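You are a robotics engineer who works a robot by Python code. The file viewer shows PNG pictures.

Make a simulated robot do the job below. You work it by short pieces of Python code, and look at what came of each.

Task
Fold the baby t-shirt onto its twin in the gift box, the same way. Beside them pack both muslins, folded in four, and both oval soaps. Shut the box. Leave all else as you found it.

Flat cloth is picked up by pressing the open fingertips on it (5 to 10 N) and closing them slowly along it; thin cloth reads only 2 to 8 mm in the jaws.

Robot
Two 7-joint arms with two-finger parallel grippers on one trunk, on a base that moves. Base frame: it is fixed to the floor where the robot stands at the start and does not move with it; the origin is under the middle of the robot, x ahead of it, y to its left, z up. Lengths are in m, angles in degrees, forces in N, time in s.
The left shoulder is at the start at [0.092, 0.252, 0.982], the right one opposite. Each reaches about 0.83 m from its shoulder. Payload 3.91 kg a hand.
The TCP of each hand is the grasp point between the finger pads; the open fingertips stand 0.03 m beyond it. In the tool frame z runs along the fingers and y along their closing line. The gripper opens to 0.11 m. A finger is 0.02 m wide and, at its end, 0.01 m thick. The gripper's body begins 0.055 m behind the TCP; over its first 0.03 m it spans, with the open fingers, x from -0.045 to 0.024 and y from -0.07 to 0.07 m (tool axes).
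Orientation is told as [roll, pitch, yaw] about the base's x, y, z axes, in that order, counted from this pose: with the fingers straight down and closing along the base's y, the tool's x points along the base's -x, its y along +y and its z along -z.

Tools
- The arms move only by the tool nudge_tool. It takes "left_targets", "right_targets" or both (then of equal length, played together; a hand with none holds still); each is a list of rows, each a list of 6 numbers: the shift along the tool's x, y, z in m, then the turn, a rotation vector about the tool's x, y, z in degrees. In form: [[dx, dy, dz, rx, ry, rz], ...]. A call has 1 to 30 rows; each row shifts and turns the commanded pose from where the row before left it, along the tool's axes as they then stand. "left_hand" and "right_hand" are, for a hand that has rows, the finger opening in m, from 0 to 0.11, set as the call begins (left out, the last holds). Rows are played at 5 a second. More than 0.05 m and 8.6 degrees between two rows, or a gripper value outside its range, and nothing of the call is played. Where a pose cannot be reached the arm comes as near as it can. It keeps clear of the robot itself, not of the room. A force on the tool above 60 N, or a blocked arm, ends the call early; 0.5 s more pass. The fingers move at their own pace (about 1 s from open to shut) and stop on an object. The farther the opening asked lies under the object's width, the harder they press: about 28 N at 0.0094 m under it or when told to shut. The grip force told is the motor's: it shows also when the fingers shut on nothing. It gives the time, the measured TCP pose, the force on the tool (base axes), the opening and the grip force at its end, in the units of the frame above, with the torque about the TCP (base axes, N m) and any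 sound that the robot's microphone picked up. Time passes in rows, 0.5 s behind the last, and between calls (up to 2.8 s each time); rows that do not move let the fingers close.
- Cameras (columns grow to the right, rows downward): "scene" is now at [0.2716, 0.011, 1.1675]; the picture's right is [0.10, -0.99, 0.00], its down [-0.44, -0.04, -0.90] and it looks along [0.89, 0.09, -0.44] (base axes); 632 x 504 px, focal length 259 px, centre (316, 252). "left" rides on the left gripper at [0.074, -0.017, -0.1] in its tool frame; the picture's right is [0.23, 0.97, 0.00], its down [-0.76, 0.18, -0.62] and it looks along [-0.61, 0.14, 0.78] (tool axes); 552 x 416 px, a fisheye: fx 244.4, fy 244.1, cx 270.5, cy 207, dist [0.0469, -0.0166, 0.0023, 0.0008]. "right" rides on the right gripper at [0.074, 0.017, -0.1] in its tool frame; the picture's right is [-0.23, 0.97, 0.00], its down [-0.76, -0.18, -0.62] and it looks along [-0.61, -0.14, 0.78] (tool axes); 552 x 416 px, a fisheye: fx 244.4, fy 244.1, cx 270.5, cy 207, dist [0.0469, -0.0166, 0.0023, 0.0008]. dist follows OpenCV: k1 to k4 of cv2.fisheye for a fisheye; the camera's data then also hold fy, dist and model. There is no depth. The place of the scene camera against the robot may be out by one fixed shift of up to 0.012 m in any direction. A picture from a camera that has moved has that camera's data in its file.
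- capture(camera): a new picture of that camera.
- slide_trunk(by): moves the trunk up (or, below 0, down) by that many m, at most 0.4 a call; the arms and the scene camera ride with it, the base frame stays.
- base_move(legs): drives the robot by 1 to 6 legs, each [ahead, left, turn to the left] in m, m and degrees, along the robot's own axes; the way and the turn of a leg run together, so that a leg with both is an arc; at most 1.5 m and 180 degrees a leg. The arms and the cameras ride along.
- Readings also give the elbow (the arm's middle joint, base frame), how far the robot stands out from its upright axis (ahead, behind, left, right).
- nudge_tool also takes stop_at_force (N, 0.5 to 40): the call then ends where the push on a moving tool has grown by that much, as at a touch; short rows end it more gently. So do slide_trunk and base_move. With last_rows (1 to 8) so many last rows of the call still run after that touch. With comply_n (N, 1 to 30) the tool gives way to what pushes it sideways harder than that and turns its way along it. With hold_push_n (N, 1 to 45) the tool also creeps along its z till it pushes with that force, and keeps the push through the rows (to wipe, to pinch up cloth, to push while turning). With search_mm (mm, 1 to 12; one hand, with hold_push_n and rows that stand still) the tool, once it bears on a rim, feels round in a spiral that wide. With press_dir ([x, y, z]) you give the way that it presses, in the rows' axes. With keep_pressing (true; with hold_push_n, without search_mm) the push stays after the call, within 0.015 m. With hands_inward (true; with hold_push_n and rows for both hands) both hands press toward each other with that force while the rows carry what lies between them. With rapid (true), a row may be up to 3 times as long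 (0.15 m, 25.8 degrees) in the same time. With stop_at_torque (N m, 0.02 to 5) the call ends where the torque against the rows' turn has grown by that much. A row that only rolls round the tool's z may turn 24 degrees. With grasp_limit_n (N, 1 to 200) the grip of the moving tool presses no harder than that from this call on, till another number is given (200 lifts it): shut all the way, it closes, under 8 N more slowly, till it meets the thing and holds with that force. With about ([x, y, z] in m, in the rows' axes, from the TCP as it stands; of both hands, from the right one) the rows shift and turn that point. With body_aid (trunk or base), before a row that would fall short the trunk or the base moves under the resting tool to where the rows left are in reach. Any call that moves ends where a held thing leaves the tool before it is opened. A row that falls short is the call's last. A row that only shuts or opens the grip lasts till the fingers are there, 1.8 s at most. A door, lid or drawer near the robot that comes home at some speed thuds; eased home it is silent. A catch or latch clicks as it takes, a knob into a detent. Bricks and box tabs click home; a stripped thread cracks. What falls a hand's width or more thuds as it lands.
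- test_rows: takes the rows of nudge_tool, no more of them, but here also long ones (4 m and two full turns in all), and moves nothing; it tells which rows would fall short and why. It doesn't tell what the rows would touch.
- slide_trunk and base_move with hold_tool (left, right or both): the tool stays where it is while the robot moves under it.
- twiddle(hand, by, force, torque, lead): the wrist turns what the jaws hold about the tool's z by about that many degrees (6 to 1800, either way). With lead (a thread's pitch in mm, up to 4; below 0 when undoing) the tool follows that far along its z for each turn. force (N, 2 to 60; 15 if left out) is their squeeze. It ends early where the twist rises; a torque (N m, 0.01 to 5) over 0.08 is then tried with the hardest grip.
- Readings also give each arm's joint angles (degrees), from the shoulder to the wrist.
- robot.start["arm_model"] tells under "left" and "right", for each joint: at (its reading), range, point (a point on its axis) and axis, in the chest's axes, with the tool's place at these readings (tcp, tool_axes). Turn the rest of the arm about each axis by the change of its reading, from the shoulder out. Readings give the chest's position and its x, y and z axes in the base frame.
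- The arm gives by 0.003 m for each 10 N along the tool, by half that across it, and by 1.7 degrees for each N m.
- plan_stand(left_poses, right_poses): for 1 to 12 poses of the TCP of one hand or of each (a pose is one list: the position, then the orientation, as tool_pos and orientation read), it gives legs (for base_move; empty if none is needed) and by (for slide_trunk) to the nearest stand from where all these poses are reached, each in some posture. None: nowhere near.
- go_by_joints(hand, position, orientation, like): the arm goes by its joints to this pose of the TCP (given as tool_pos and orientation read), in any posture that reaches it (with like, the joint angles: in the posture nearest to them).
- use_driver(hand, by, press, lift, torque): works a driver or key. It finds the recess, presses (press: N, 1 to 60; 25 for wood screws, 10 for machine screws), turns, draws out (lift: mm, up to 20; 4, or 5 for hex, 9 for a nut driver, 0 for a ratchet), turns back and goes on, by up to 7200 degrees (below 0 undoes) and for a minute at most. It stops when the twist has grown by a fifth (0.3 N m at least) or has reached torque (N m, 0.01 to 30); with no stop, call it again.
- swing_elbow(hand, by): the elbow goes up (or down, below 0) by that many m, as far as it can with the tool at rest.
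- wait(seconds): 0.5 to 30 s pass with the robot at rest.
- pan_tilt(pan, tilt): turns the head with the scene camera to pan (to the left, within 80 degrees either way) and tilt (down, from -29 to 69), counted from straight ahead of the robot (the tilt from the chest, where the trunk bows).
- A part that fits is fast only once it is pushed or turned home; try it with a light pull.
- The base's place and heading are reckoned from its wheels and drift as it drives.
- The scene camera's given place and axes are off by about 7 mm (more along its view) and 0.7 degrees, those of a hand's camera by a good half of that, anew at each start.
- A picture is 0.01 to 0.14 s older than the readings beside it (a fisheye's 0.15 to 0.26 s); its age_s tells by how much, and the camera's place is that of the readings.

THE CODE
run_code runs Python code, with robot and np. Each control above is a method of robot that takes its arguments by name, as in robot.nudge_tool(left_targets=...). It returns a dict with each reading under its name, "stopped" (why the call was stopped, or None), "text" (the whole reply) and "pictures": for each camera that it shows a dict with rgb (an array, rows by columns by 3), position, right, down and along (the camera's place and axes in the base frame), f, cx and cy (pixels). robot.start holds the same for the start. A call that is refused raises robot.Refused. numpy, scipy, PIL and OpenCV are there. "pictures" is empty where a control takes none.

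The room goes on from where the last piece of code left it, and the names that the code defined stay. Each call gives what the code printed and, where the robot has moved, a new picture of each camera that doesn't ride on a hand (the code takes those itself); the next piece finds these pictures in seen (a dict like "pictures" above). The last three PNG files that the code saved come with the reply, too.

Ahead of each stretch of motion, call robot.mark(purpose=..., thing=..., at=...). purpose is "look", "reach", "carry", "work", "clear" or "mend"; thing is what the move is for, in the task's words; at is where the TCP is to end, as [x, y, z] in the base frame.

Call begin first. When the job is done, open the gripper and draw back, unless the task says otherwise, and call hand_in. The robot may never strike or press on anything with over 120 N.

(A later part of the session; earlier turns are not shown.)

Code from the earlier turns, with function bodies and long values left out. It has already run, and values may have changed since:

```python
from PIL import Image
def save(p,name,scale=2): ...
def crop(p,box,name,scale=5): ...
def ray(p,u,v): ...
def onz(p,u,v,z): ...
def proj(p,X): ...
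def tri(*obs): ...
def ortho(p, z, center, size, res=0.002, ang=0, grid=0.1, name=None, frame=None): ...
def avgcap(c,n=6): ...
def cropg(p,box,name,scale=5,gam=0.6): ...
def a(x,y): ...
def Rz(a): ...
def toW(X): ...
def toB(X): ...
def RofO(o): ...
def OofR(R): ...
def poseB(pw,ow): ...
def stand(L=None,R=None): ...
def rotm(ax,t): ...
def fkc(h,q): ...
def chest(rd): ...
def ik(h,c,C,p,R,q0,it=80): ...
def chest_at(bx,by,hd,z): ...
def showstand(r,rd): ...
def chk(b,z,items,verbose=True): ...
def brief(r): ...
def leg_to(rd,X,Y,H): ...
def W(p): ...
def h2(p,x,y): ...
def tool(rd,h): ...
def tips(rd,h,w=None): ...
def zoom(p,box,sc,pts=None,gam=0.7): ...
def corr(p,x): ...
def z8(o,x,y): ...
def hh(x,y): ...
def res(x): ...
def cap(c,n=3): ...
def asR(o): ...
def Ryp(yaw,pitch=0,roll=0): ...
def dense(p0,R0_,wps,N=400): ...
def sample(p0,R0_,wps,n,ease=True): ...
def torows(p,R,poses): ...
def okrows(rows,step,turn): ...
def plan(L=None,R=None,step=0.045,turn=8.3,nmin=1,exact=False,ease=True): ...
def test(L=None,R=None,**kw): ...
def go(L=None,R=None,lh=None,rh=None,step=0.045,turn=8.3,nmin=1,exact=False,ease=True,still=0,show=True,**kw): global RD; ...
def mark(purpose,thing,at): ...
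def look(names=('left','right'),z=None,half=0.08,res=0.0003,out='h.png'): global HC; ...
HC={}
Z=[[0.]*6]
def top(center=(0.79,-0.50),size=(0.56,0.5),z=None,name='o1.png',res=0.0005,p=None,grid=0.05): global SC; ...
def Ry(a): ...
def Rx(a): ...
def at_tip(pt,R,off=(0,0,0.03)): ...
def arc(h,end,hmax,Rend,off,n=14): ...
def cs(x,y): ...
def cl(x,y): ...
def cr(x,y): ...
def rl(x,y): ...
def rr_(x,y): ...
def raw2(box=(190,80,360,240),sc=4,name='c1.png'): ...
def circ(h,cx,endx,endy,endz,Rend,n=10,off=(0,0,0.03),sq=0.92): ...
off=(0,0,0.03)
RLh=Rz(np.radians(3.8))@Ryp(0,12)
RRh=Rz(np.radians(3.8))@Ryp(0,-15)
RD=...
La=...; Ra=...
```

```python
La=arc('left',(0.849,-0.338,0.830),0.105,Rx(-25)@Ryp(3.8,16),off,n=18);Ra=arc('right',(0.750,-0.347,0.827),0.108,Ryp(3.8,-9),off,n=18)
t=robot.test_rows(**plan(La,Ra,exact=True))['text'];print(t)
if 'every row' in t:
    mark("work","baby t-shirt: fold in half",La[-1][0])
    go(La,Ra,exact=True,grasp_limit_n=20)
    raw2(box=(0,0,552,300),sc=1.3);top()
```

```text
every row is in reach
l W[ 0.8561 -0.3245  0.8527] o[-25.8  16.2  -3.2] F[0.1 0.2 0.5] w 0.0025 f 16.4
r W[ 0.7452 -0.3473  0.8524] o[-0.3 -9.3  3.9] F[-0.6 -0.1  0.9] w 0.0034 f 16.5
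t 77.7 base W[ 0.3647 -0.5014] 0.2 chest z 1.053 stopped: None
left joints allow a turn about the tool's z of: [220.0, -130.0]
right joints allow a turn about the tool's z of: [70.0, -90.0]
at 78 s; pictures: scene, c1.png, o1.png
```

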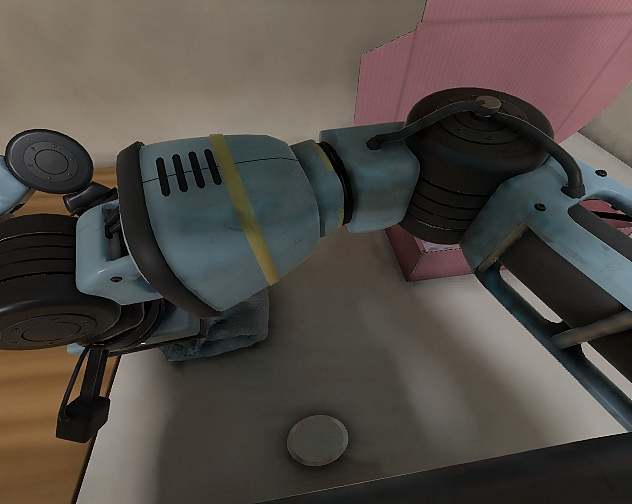

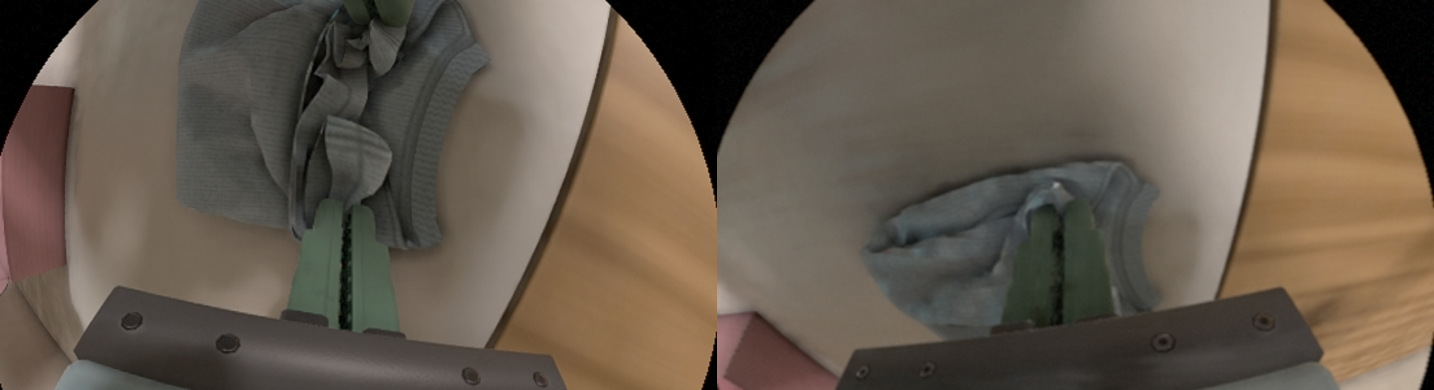

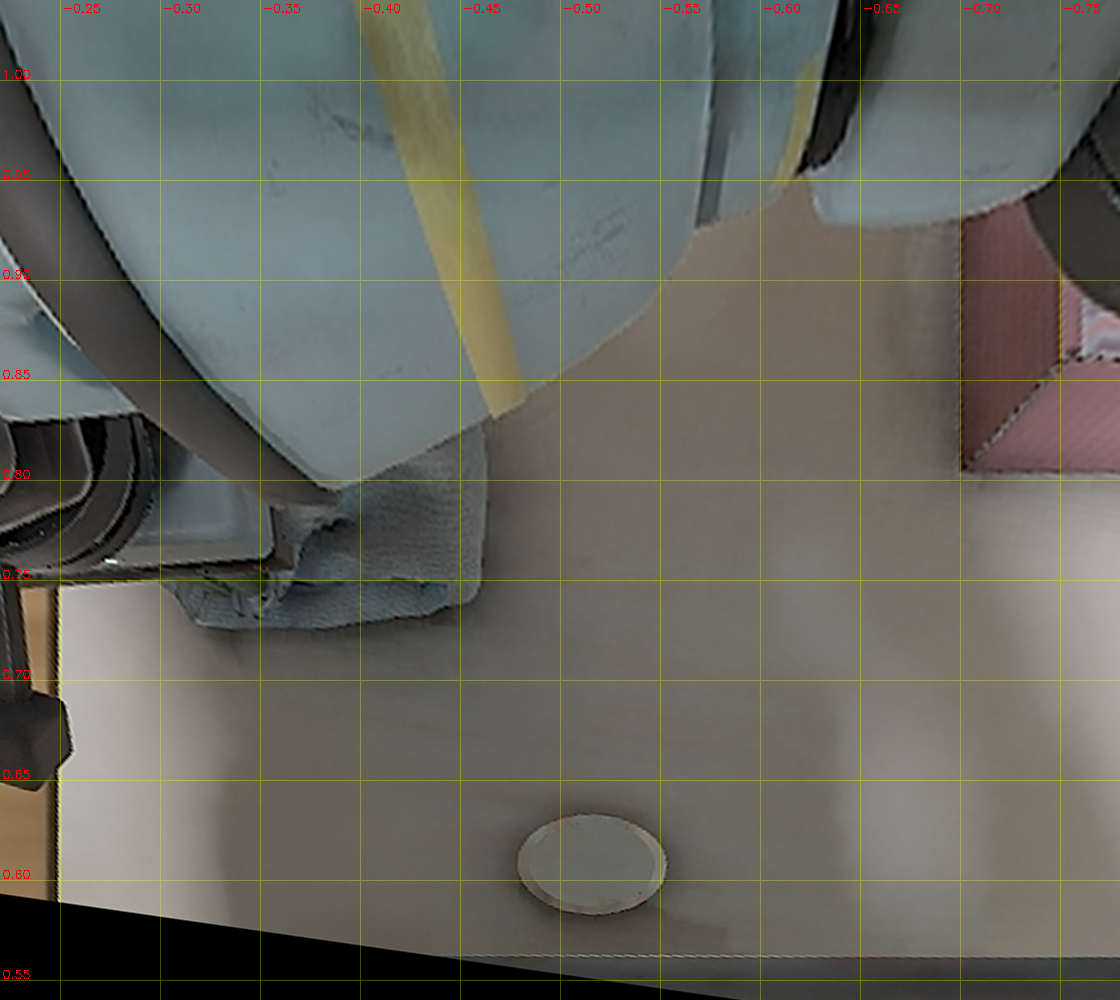

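```python
pl,Rl=tool(RD,'left');pr,Rr=tool(RD,'right')
mark("clear","baby t-shirt",(0.80,-0.56,0.94))
go([(pl+[0,0.001,0.001],Rl),(pl+[0,0.006,0.002],Rl),(pl+[0,0.016,0.005],Rl)],[(pr+[0,0.001,0.001],Rr),(pr+[0,0.006,0.002],Rr),(pr+[0,0.016,0.005],Rr)],lh=0.016,rh=0.016,exact=True,show=False)
Lw=[(pl+[0.005,0.03,0.04],Rl),((0.86,-0.22,0.95),Ryp(-10,5))];Rw=[(pr+[0,0.015,0.04],Rr),((0.78,-0.42,0.925),Ryp(3.8,-5)),((0.80,-0.53,0.925),Ryp(3.8))]
t=robot.test_rows(**plan(Lw,Rw))['text'];print(t)
go(Lw,Rw,rh=0.05)
raw2(box=(0,0,552,300),sc=1.3);top(center=(0.8,-0.42),size=(0.36,0.3),res=0.0003,z=0.815)
```

```text
right hand would fall short: row 1, 2 (row 1: the arm would meet the robot's body; short by 0.02 m and 0.0 degrees; another posture of the arm reaches the last pose; with body_aid the robot looks for a place from which the rows are in reach)
l W[ 0.8586 -0.3032  0.873 ] o[-26.1  16.1  -3.3] F[ 0.4 -0.1 -0.5] w 0.0163 f 0.1
r W[ 0.7458 -0.3318  0.8576] o[-0.3 -9.2  3.9] F[-0.6 -0.   0.4] w 0.0503 f 0.1
t 80.6 base W[ 0.3646 -0.5014] 0.2 chest z 1.053 stopped: None
right hand out of reach, approached as far as the arm can: row 1 (row 1: the arm would meet the robot's body; short by 0.02 m and 0.0 degrees)
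left joints allow a turn about the tool's z of: [220.0, -130.0]
right joints allow a turn about the tool's z of: [70.0, 0.0]
at 81 s; pictures: scene, c1.png, o1.png
```

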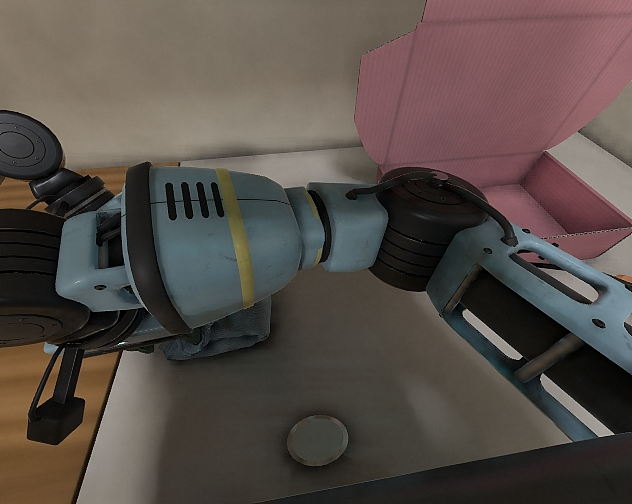

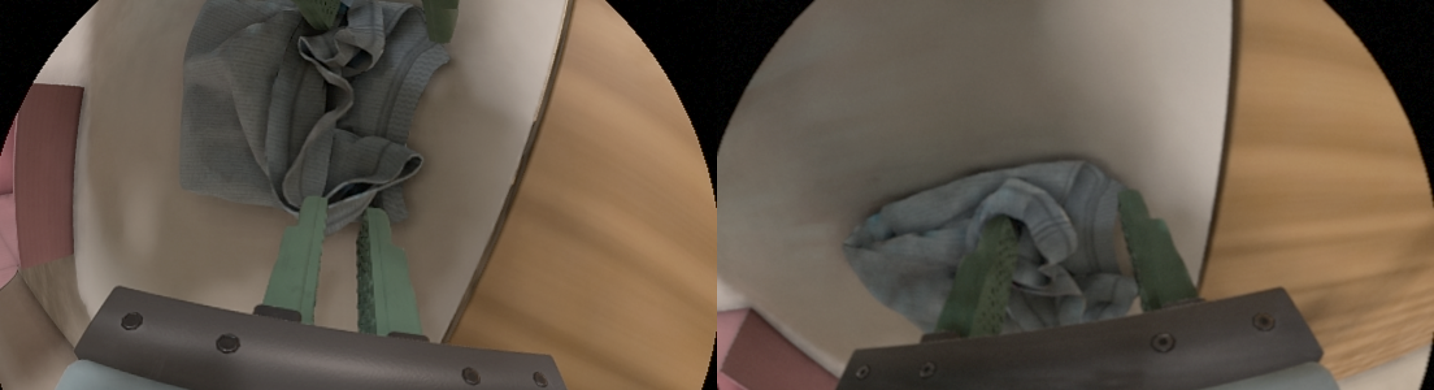

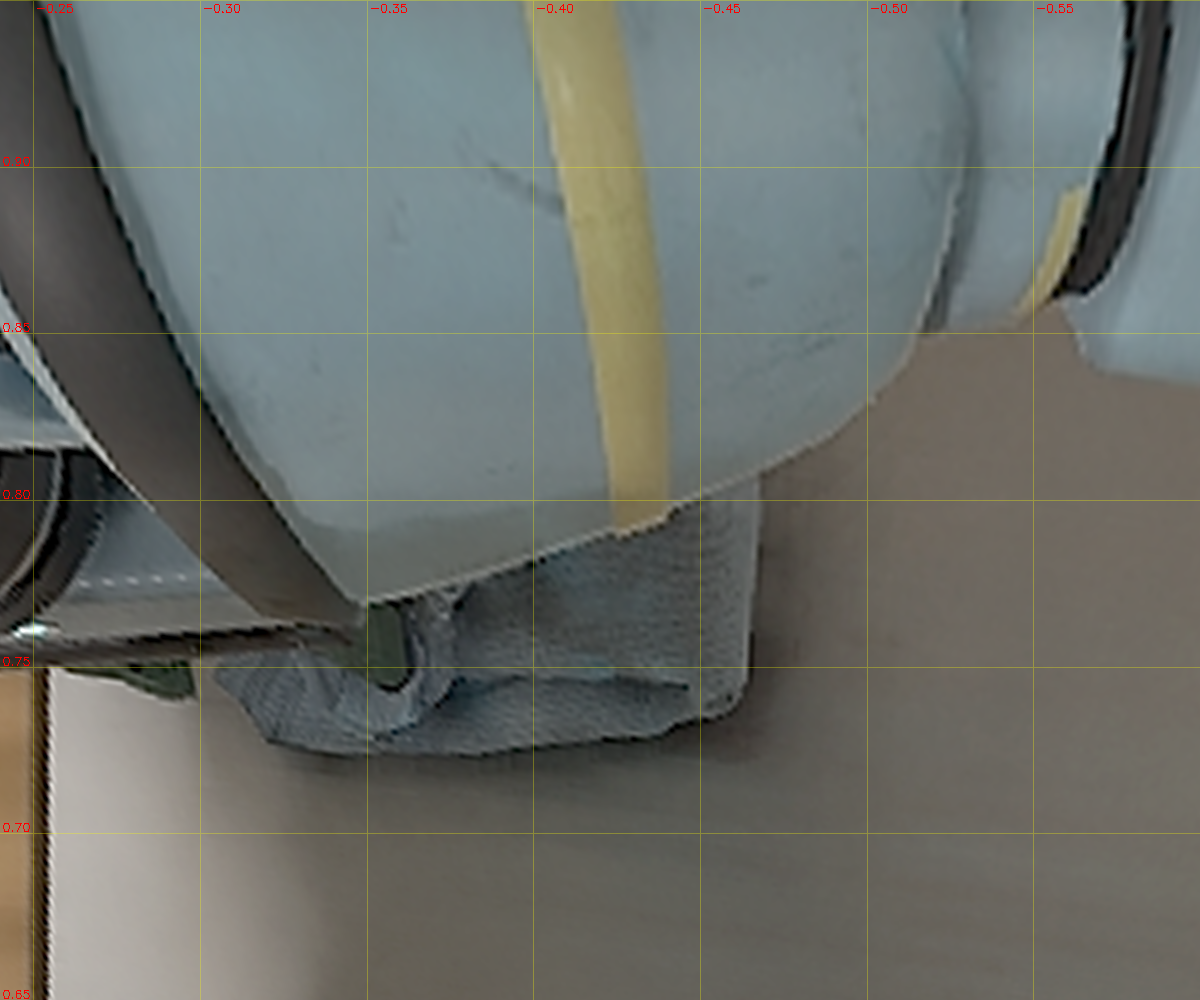

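```python
pl,Rl=tool(RD,'left');pr,Rr=tool(RD,'right');print(pl,pr,RD['right_joint angles'],RD['right_elbow'])
tr=pr+Rr@[0,0,0.03]
def ok(L=None,R=None,**kw):
    o=plan(L,R,**kw);n=len(next(iter(o.values())))
    if n>30:
        st={h:tool(RD,h) for h in('left','right')}
        o={h+'_targets':torows(*st[h],sample(*st[h],w,30)) for h,w in(('left',L),('right',R)) if w}
    t=robot.test_rows(**o)['text']
    if 'every row' not in t: print(t)
    return 'every row' in t
Lw=[(pl+[0.005,0.03,0.04],Rl),((0.86,-0.20,0.95),Ryp(-10,5))]
for rx,pt in[(10,-5),(15,-5),(20,-3),(10,0)]:
    Rw=[at_tip(tr+[0,0,0.03],Rx(rx)@Ryp(3.8,pt)),at_tip((0.77,-0.40,0.89),Rx(rx)@Ryp(3.8,-3)),((0.80,-0.53,0.925),Ryp(3.8))]
    print(rx,pt,ok(Lw,Rw))
```

```text
[ 0.8586 -0.3032  0.873 ] [ 0.7458 -0.3318  0.8576] [115.9, -15.7, -83.4, 88.4, 73.3, -100.1, 97.8] [0.9881, 0.0072, 1.0041]
10 -5 True
15 -5 True
20 -3 True
10 0 True
at 81 s; pictures: scene
```

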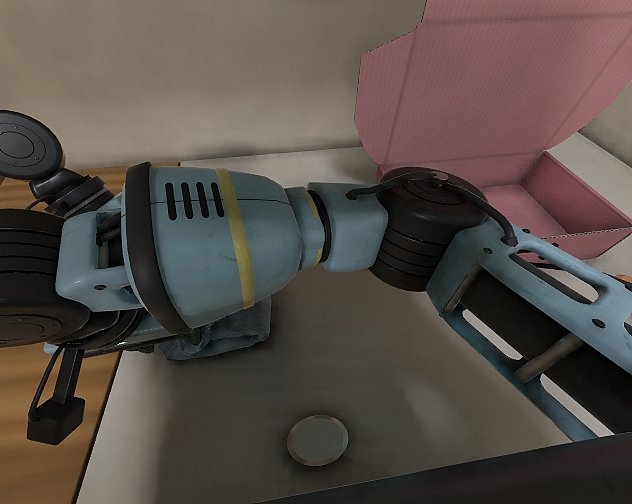

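```python
Rw=[at_tip(tr+[0,0.003,0.04],Rx(12)@Ryp(3.8,-5)),at_tip((0.77,-0.40,0.895),Rx(12)@Ryp(3.8,-3)),((0.80,-0.56,0.925),Ryp(3.8))]
mark("clear","baby t-shirt",(0.80,-0.56,0.925))
if ok(Lw,Rw):
    go(Lw,Rw)
    raw2(box=(0,0,552,300),sc=1.3);top(center=(0.8,-0.40),size=(0.36,0.3),res=0.0003,z=0.815)
```

```text
l W[ 0.8602 -0.2006  0.9502] o[ 0.2  5.3 -9.8] F[ 0.1  0.2 -0.4] w 0.0163 f 0.0
r W[ 0.7991 -0.5604  0.9253] o[0.  0.1 3.5] F[-0.4  0.7 -0.2] w 0.0503 f 0.1
t 83.6 base W[ 0.3646 -0.5014] 0.2 chest z 1.054 stopped: None
left joints allow a turn about the tool's z of: [210.0, -130.0]
right joints allow a turn about the tool's z of: [90.0, -250.0]
at 84 s; pictures: scene, c1.png, o1.png
```

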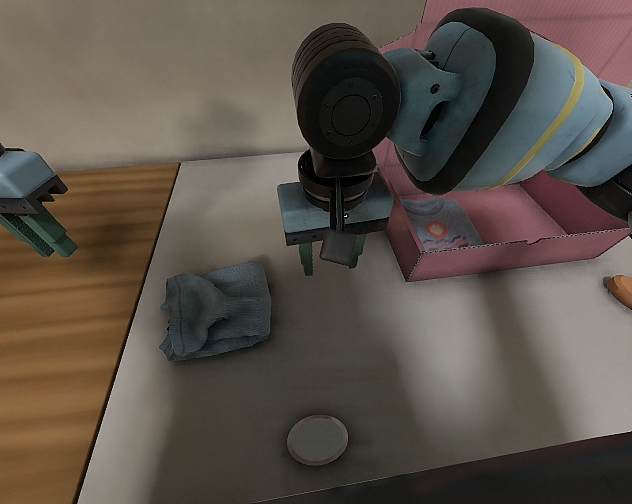

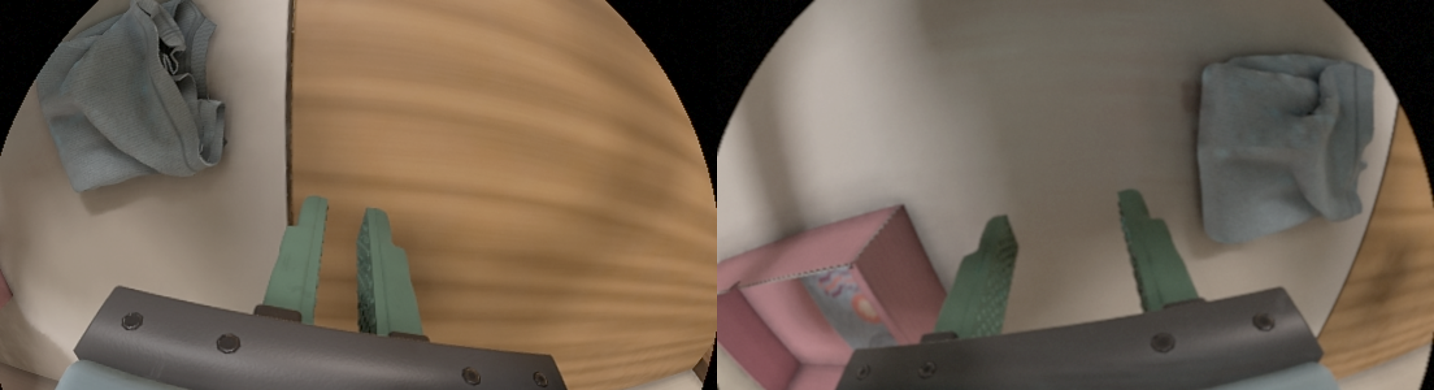

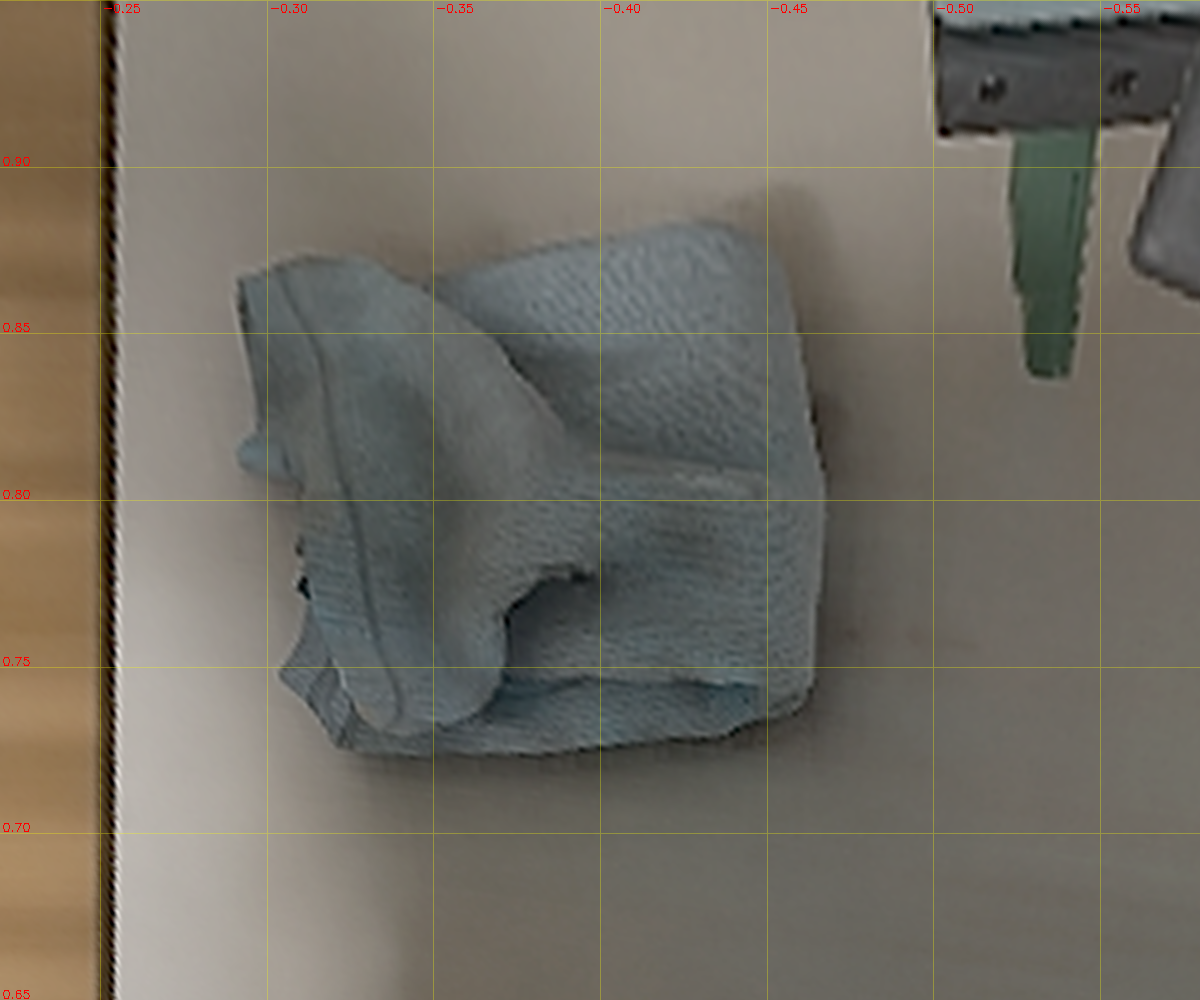

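```python
Rg=Rz(np.radians(4))@Rx(12)@Ryp(0)
w=0.038
def outer_at(pt,R,w): return at_tip(pt,R,(0,-w/2,0.03))
Rw=[outer_at((0.807,-0.485,0.85),Rg,w),outer_at((0.808,-0.470,0.822),Rg,w)]
mark("reach","baby t-shirt: fold edge of the pack",Rw[-1][0])
if ok(None,Rw):
    go(None,Rw,rh=w,grasp_limit_n=200)
    look(names=('right',),z=0.812,half=0.09,res=0.00025)
```

```text
l W[ 0.8601 -0.2011  0.9505] o[ 0.1  5.4 -9.8] F[0.1 0.2 0. ] w 0.0163 f 0.0
r W[ 0.8075 -0.4573  0.8552] o[11.9  0.2  4.1] F[-0.1 -0.2  0.3] w 0.0384 f 0.2
t 84.8 base W[ 0.3646 -0.5014] 0.2 chest z 1.051 stopped: None
right joints allow a turn about the tool's z of: [90.0, -250.0]
at 85 s; pictures: scene, h.png, raw.png
```

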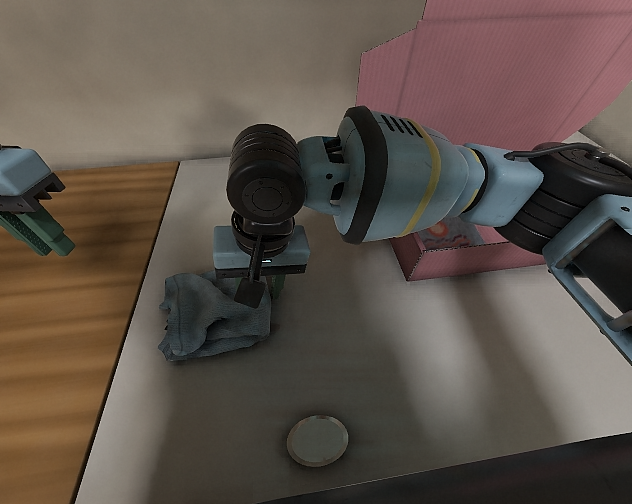

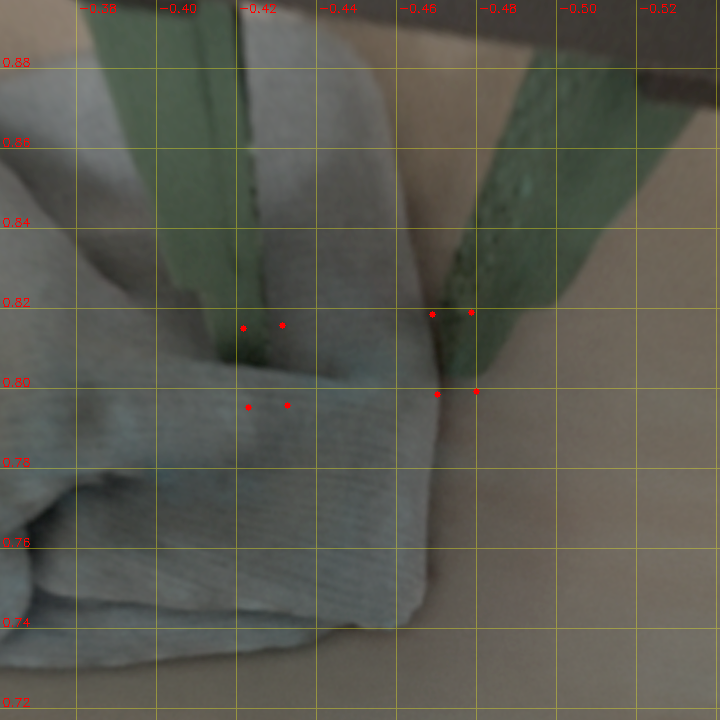

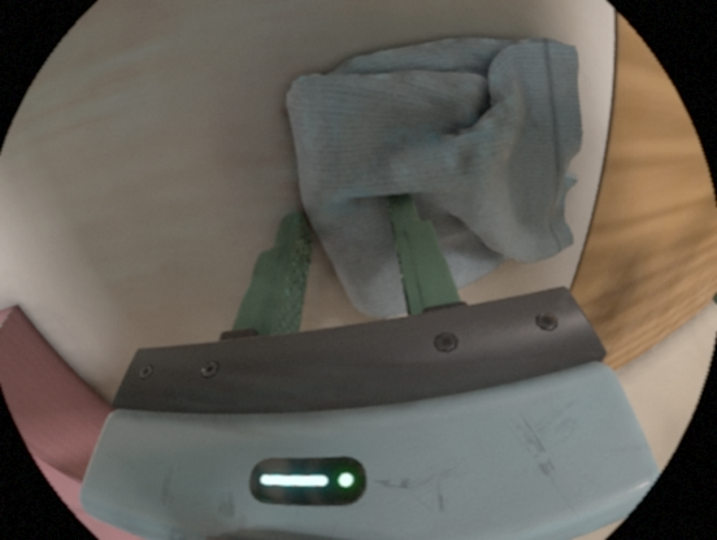

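```python
go(None,[outer_at((0.808,-0.473,0.814),Rg,w),outer_at((0.808,-0.473,0.806),Rg,w)],nmin=3,show=True)
RD=robot.nudge_tool(right_targets=Z*5,hold_push_n=5);brief(RD)
print(tips(RD,'right')[[0,4,6]])
look(names=('right',),z=0.812,half=0.09,res=0.00025)
```

```text
l W[ 0.8602 -0.201   0.9502] o[ 0.1  5.4 -9.8] F[0.2 0.2 0. ] w 0.0163 f 0.1
r W[ 0.8071 -0.461   0.84  ] o[11.9  0.1  4.2] F[-0.4  0.2  0.5] w 0.0384 f 0.1
t 85.9 base W[ 0.3646 -0.5014] 0.2 chest z 1.051 stopped: None
right joints allow a turn about the tool's z of: [90.0, -250.0]
l W[ 0.86   -0.2011  0.9504] o[ 0.2  5.4 -9.8] F[0.2 0.2 0. ] w 0.0163 f 0.0
r W[ 0.8071 -0.4599  0.8354] o[11.9  0.1  4.2] F[-1.1 -2.6  5.3] w 0.0386 f 0.0
t 87.1 base W[ 0.3646 -0.5014] 0.2 chest z 1.051 stopped: None
right joints allow a turn about the tool's z of: [100.0, -250.0]
[[ 0.8152 -0.4342  0.81  ]
 [ 0.8179 -0.4719  0.802 ]
 [ 0.8186 -0.4816  0.8   ]]
at 87 s; pictures: scene, h.png, raw.png
```

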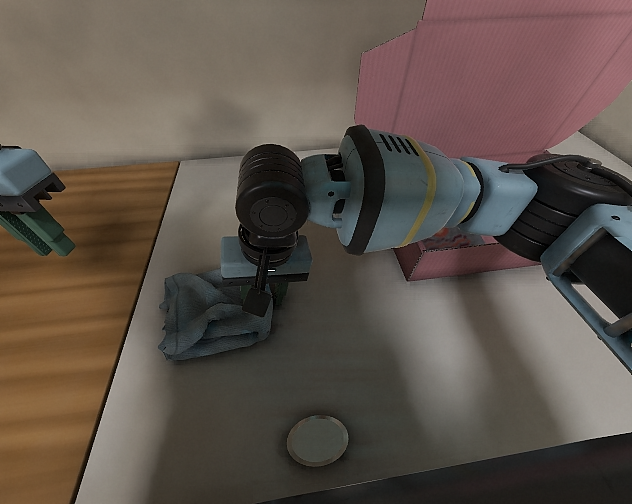

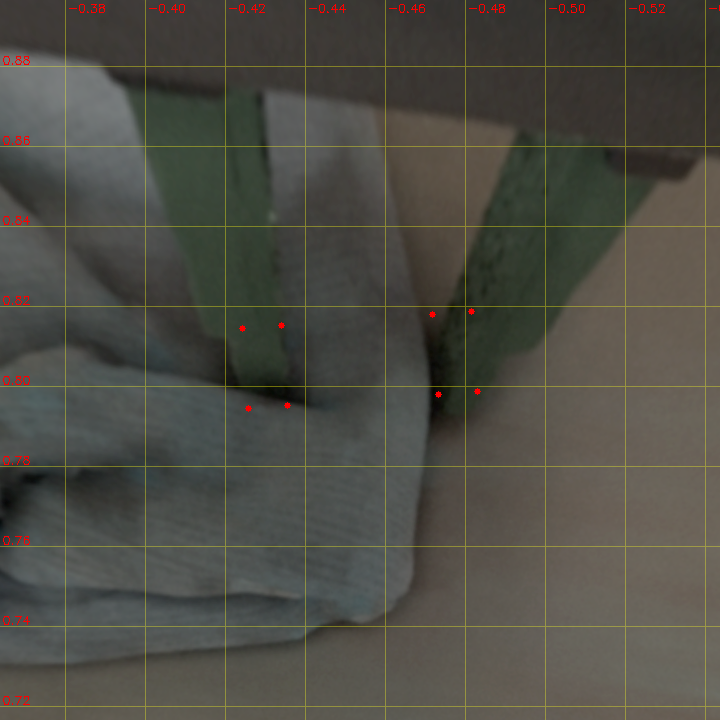

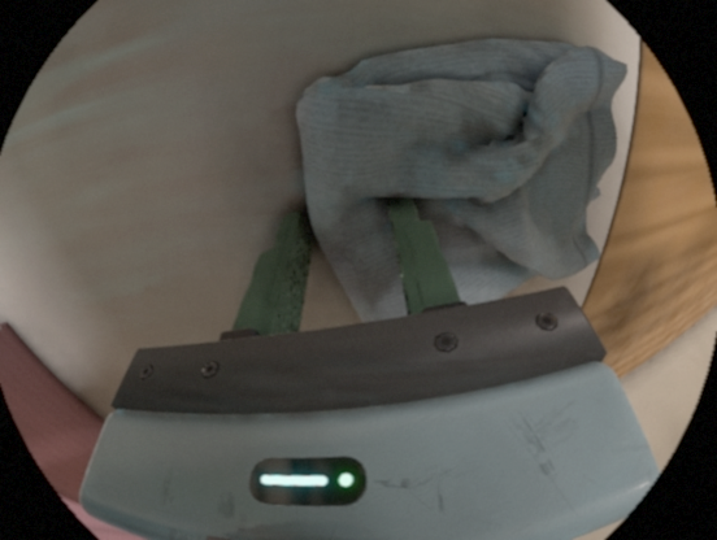

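```python
mark("work","baby t-shirt: grip the pack at its fold",(0.807,-0.447,0.836))
RD=robot.nudge_tool(right_targets=[[0,0.0026,0.0003,0,0,0]]*5+Z*3,right_hand=0,grasp_limit_n=7);brief(RD)
print(tips(RD,'right')[[0,4,6]])
look(names=('right',),z=0.812,half=0.09,res=0.00025)
Image.fromarray(zoom(HC['right'],(190,40,400,250),4)).save('c1.png')
```

```text
l W[ 0.86   -0.2011  0.9503] o[ 0.2  5.4 -9.8] F[0.2 0.2 0. ] w 0.0163 f 0.0
r W[ 0.8055 -0.4459  0.8357] o[12.2 -0.3  4.2] F[-0.2 -0.4  4.3] w 0.0116 f 1.8
t 89.3 base W[ 0.3646 -0.5014] 0.2 chest z 1.051 stopped: None
right joints allow a turn about the tool's z of: [100.0, -250.0]
[[ 0.8148 -0.4332  0.8077]
 [ 0.8156 -0.4445  0.8052]
 [ 0.8163 -0.4542  0.8031]]
at 89 s; pictures: scene, h.png, raw.png, c1.png
```

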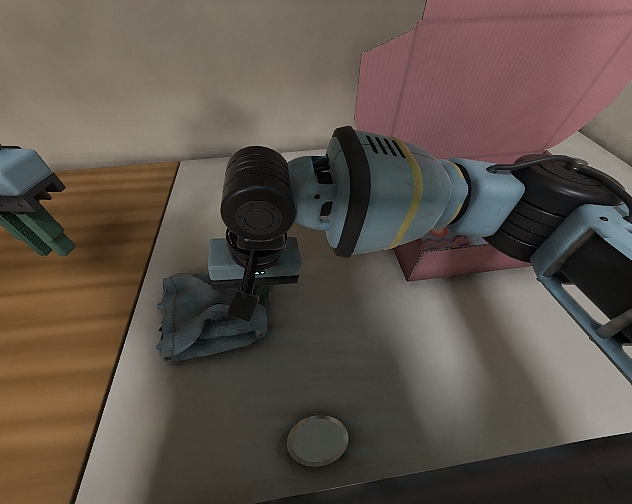

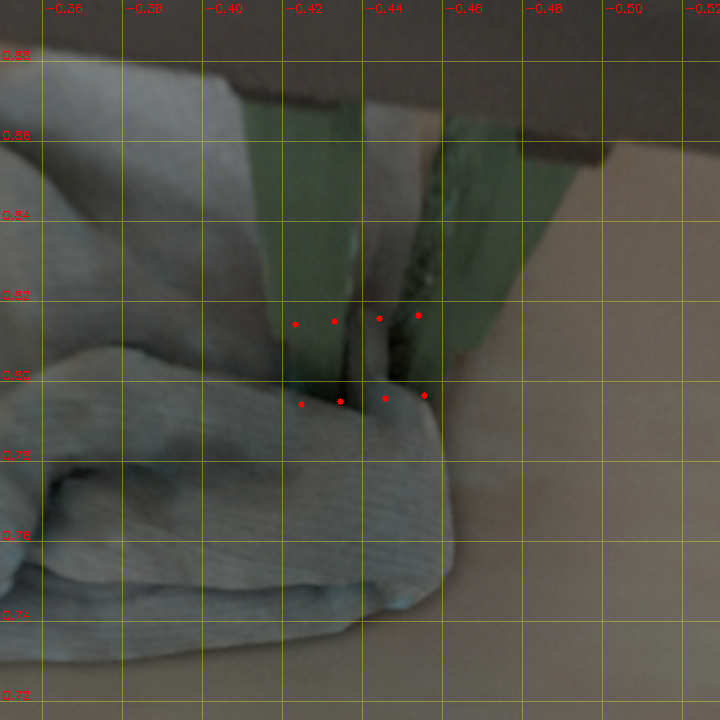

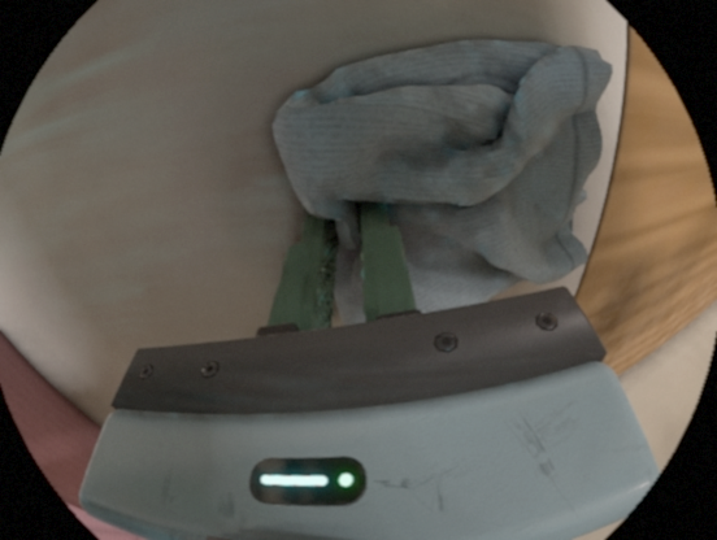

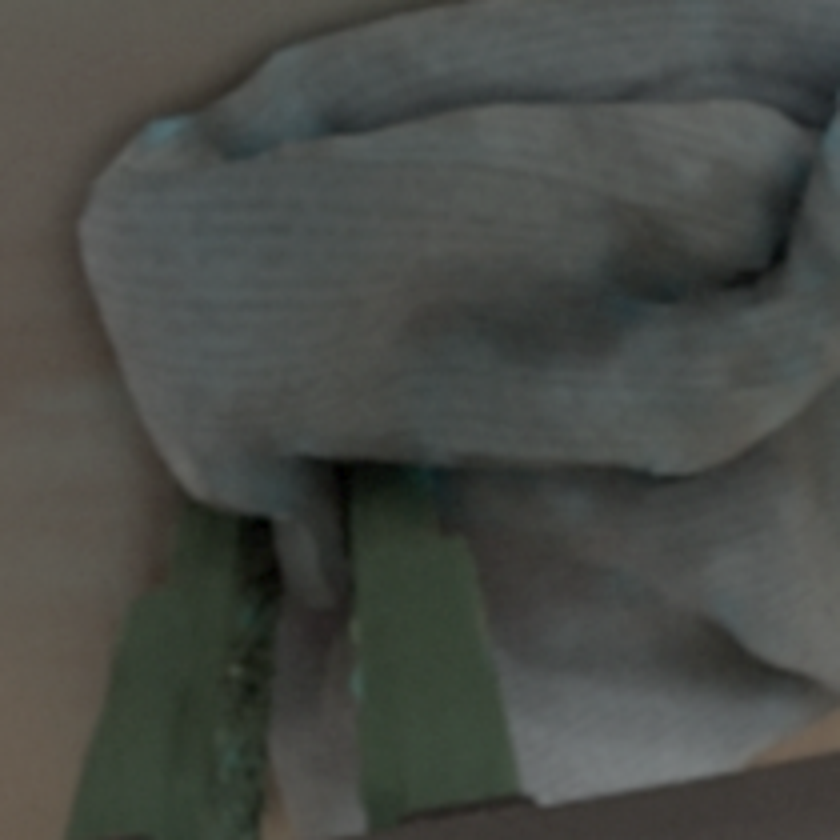

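```python
RD=robot.nudge_tool(right_targets=Z*2,right_hand=0,grasp_limit_n=25);brief(RD)
Rw=[at_tip((0.808,-0.432,0.86),Ryp(4)),at_tip((0.82,-0.45,0.95),Ry(-8)@Ryp(15)),at_tip((0.86,-0.55,1.03),Ry(-20)@Ryp(55)),at_tip((0.89,-0.62,1.055),Ry(-28)@Ryp(86))]
nxt=[at_tip((0.94,-0.80,1.055),Ry(-32)@Ryp(86)),at_tip((0.985,-0.80,0.99),Ry(-32)@Ryp(86)),at_tip((0.9,-0.80,0.90),Ry(-20)@Ryp(86)),at_tip((0.85,-0.80,0.84),Ry(-10)@Ryp(86))]
print(ok(None,Rw+nxt))
if ok(None,Rw):
    mark("carry","baby t-shirt",(0.84,-0.80,0.87))
    go(None,Rw,step=0.035,turn=7)
    SC=cap('scene');Image.fromarray(zoom(SC,(200,40,560,340),3,gam=0.6)).save('c2.png');raw2(box=(0,0,552,416),sc=1.3)
```

```text
l W[ 0.86   -0.201   0.9503] o[ 0.1  5.4 -9.8] F[0.1 0.3 0. ] w 0.0163 f 0.1
r W[ 0.8055 -0.4465  0.8361] o[12.2 -0.4  4.3] F[-0.3 -0.8  3.8] w 0.0042 f 25.9
t 89.8 base W[ 0.3646 -0.5014] 0.2 chest z 1.051 stopped: None
right joints allow a turn about the tool's z of: [100.0, -250.0]
True
l W[ 0.8605 -0.201   0.9502] o[ 0.1  5.4 -9.8] F[ 0.2  0.2 -0.2] w 0.0163 f 0.1
r W[ 0.8769 -0.6191  1.0805] o[-27.6  -1.5  86.3] F[-0.5  0.4  0.2] w 0.0040 f 24.7
t 94.4 base W[ 0.3646 -0.5014] 0.2 chest z 1.053 stopped: None
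right joints allow a turn about the tool's z of: [180.0, -160.0]
at 97 s; pictures: scene, c2.png, c1.png
```

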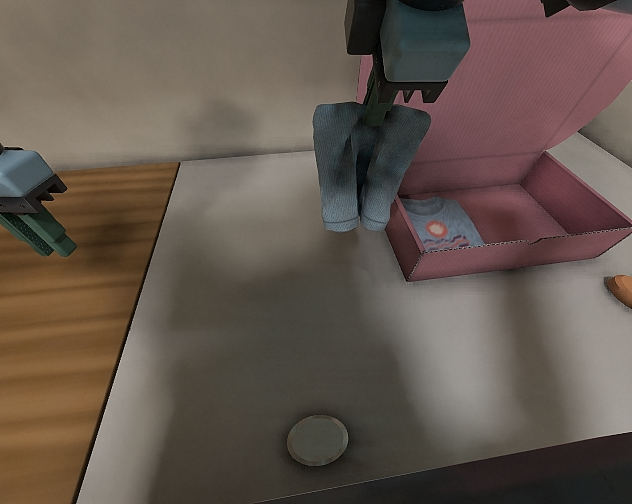

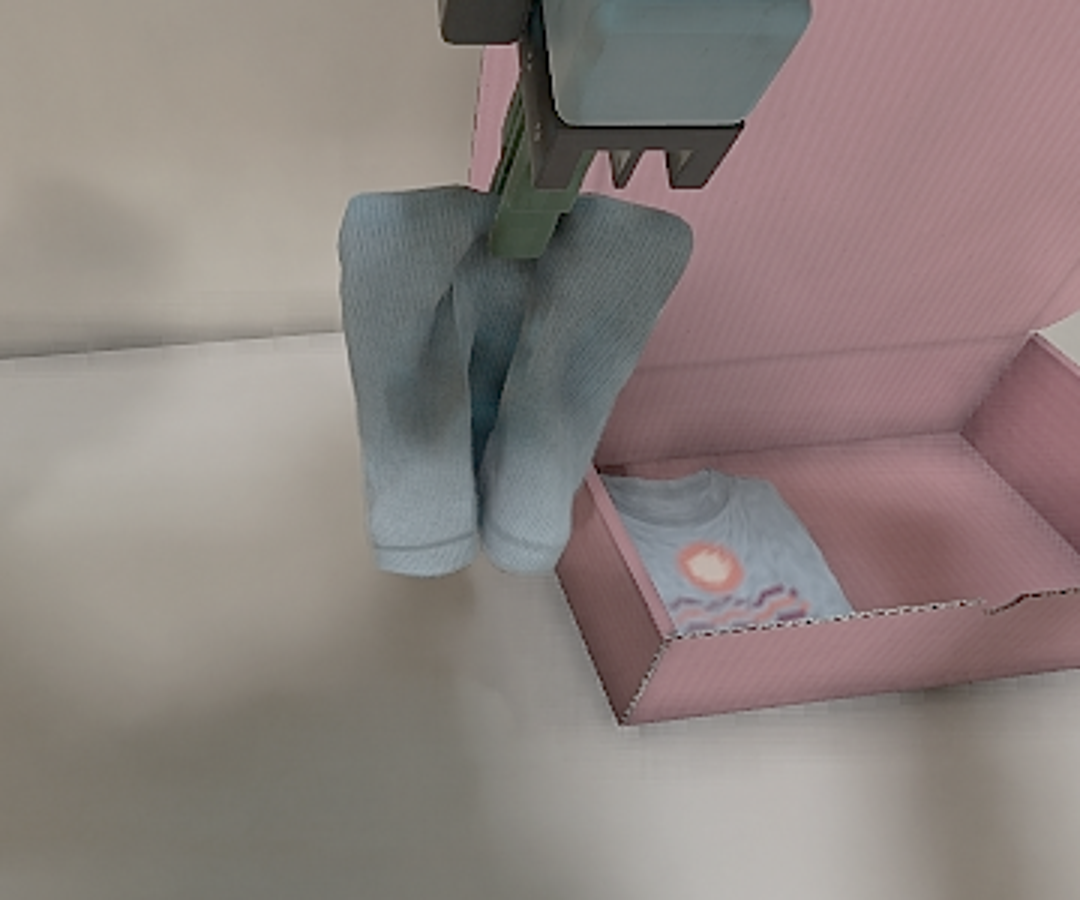

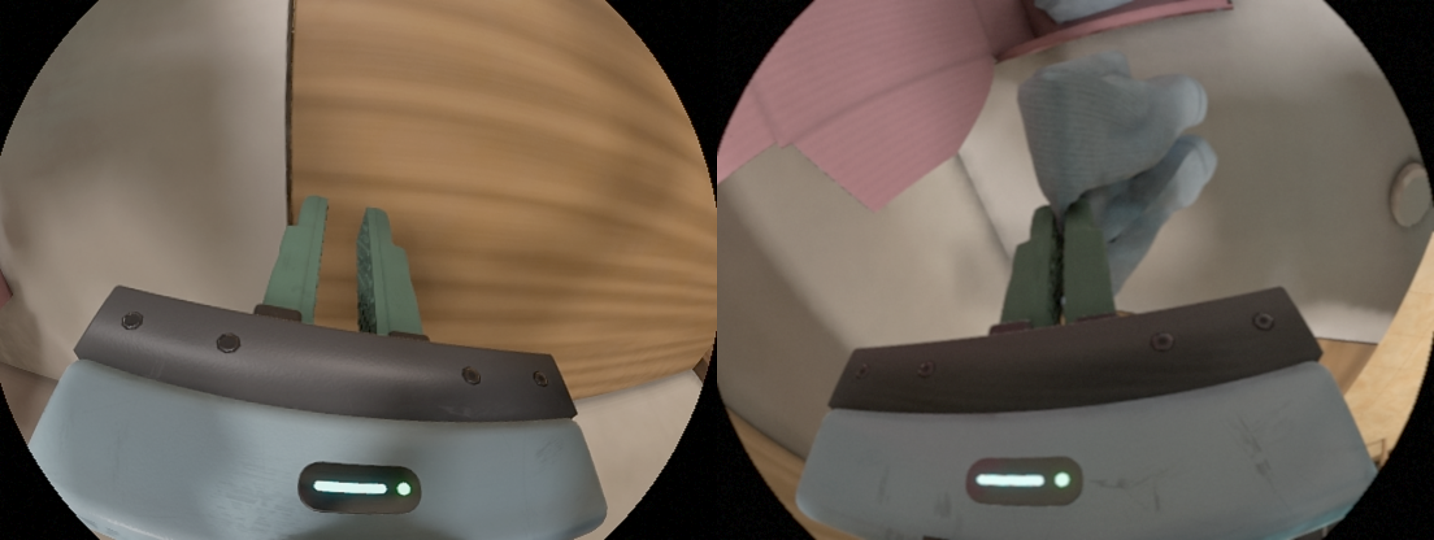

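```python
Image.fromarray(zoom(HC['right'],(200,10,420,230),4.5,gam=0.6)).save('c1.png')
def cs(x,y):return (SC,200+x/3-.5,40+y/3-.5)
def rr_(x,y):return (HC['right'],(x-717)/1.3-.5,y/1.3-.5)
print('left lobe',tri(cs(425,572),rr_(1213,160)))
print('right lobe',tri(cs(520,570),rr_(1203,100)))
print('right top corner',tri(cs(690,230),rr_(1022,88)))
top(center=(0.92,-0.86),size=(0.46,0.32),res=0.0004,z=0.821,p=SC)
```

```text
left lobe (array([ 0.8402, -0.587 ,  0.9157]), [0.0022, 0.0022])
right lobe (array([ 0.8425, -0.6349,  0.9083]), [0.0007, 0.0007])
right top corner (array([ 0.883 , -0.6848,  1.0544]), [0.0044, 0.0044])
at 97 s; pictures: c1.png, o1.png
```

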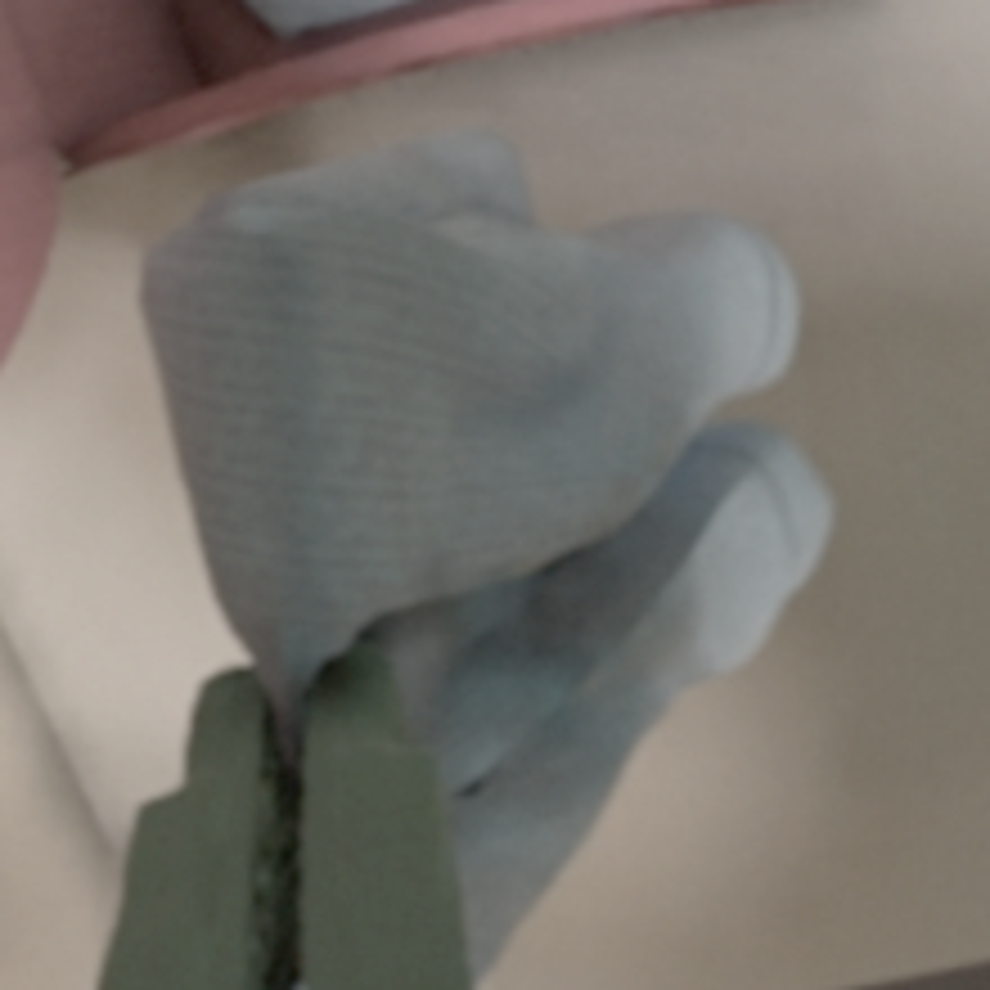

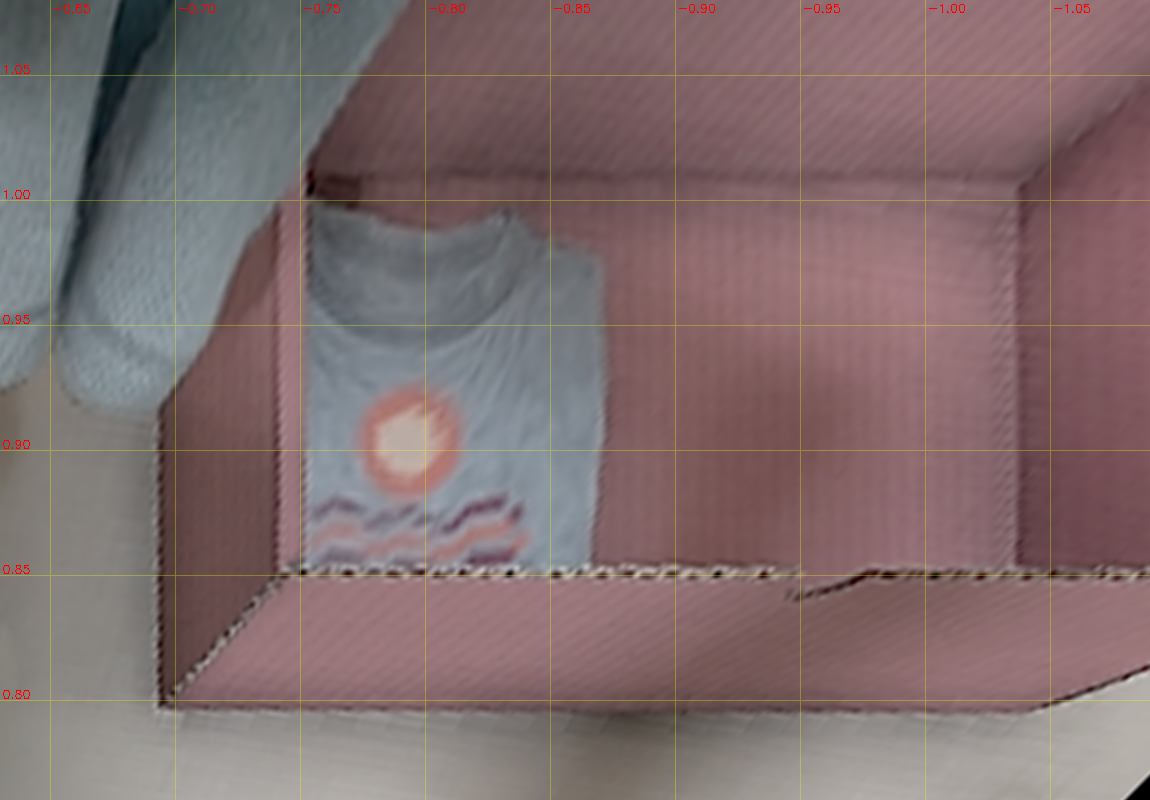

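```python
Y0=-0.797;Rb=lambda t:Ry(-t)@Ryp(88)
Rw=[at_tip((0.92,-0.74,1.06),Rb(35)),at_tip((0.975,Y0,1.04),Rb(40)),at_tip((0.997,Y0,0.985),Rb(42))]
if ok(None,Rw):
    go(None,Rw,step=0.03,still=2)
    SC=cap('scene');Image.fromarray(zoom(SC,(330,40,600,300),3.5,gam=0.6)).save('c2.png');HC['right']=cap('right');Image.fromarray(zoom(HC['right'],(120,0,520,260),3,gam=0.6)).save('c1.png')
```

```text
l W[ 0.8604 -0.201   0.9502] o[ 0.1  5.4 -9.8] F[ 0.1  0.3 -0.2] w 0.0163 f 0.1
r W[ 0.9773 -0.7972  1.0069] o[-41.9  -1.6  88.7] F[-0.2  0.2  0.2] w 0.0038 f 25.1
t 100.4 base W[ 0.3646 -0.5014] 0.2 chest z 1.051 stopped: None
right joints allow a turn about the tool's z of: [240.0, -140.0]
at 101 s; pictures: scene, c2.png, c1.png
```

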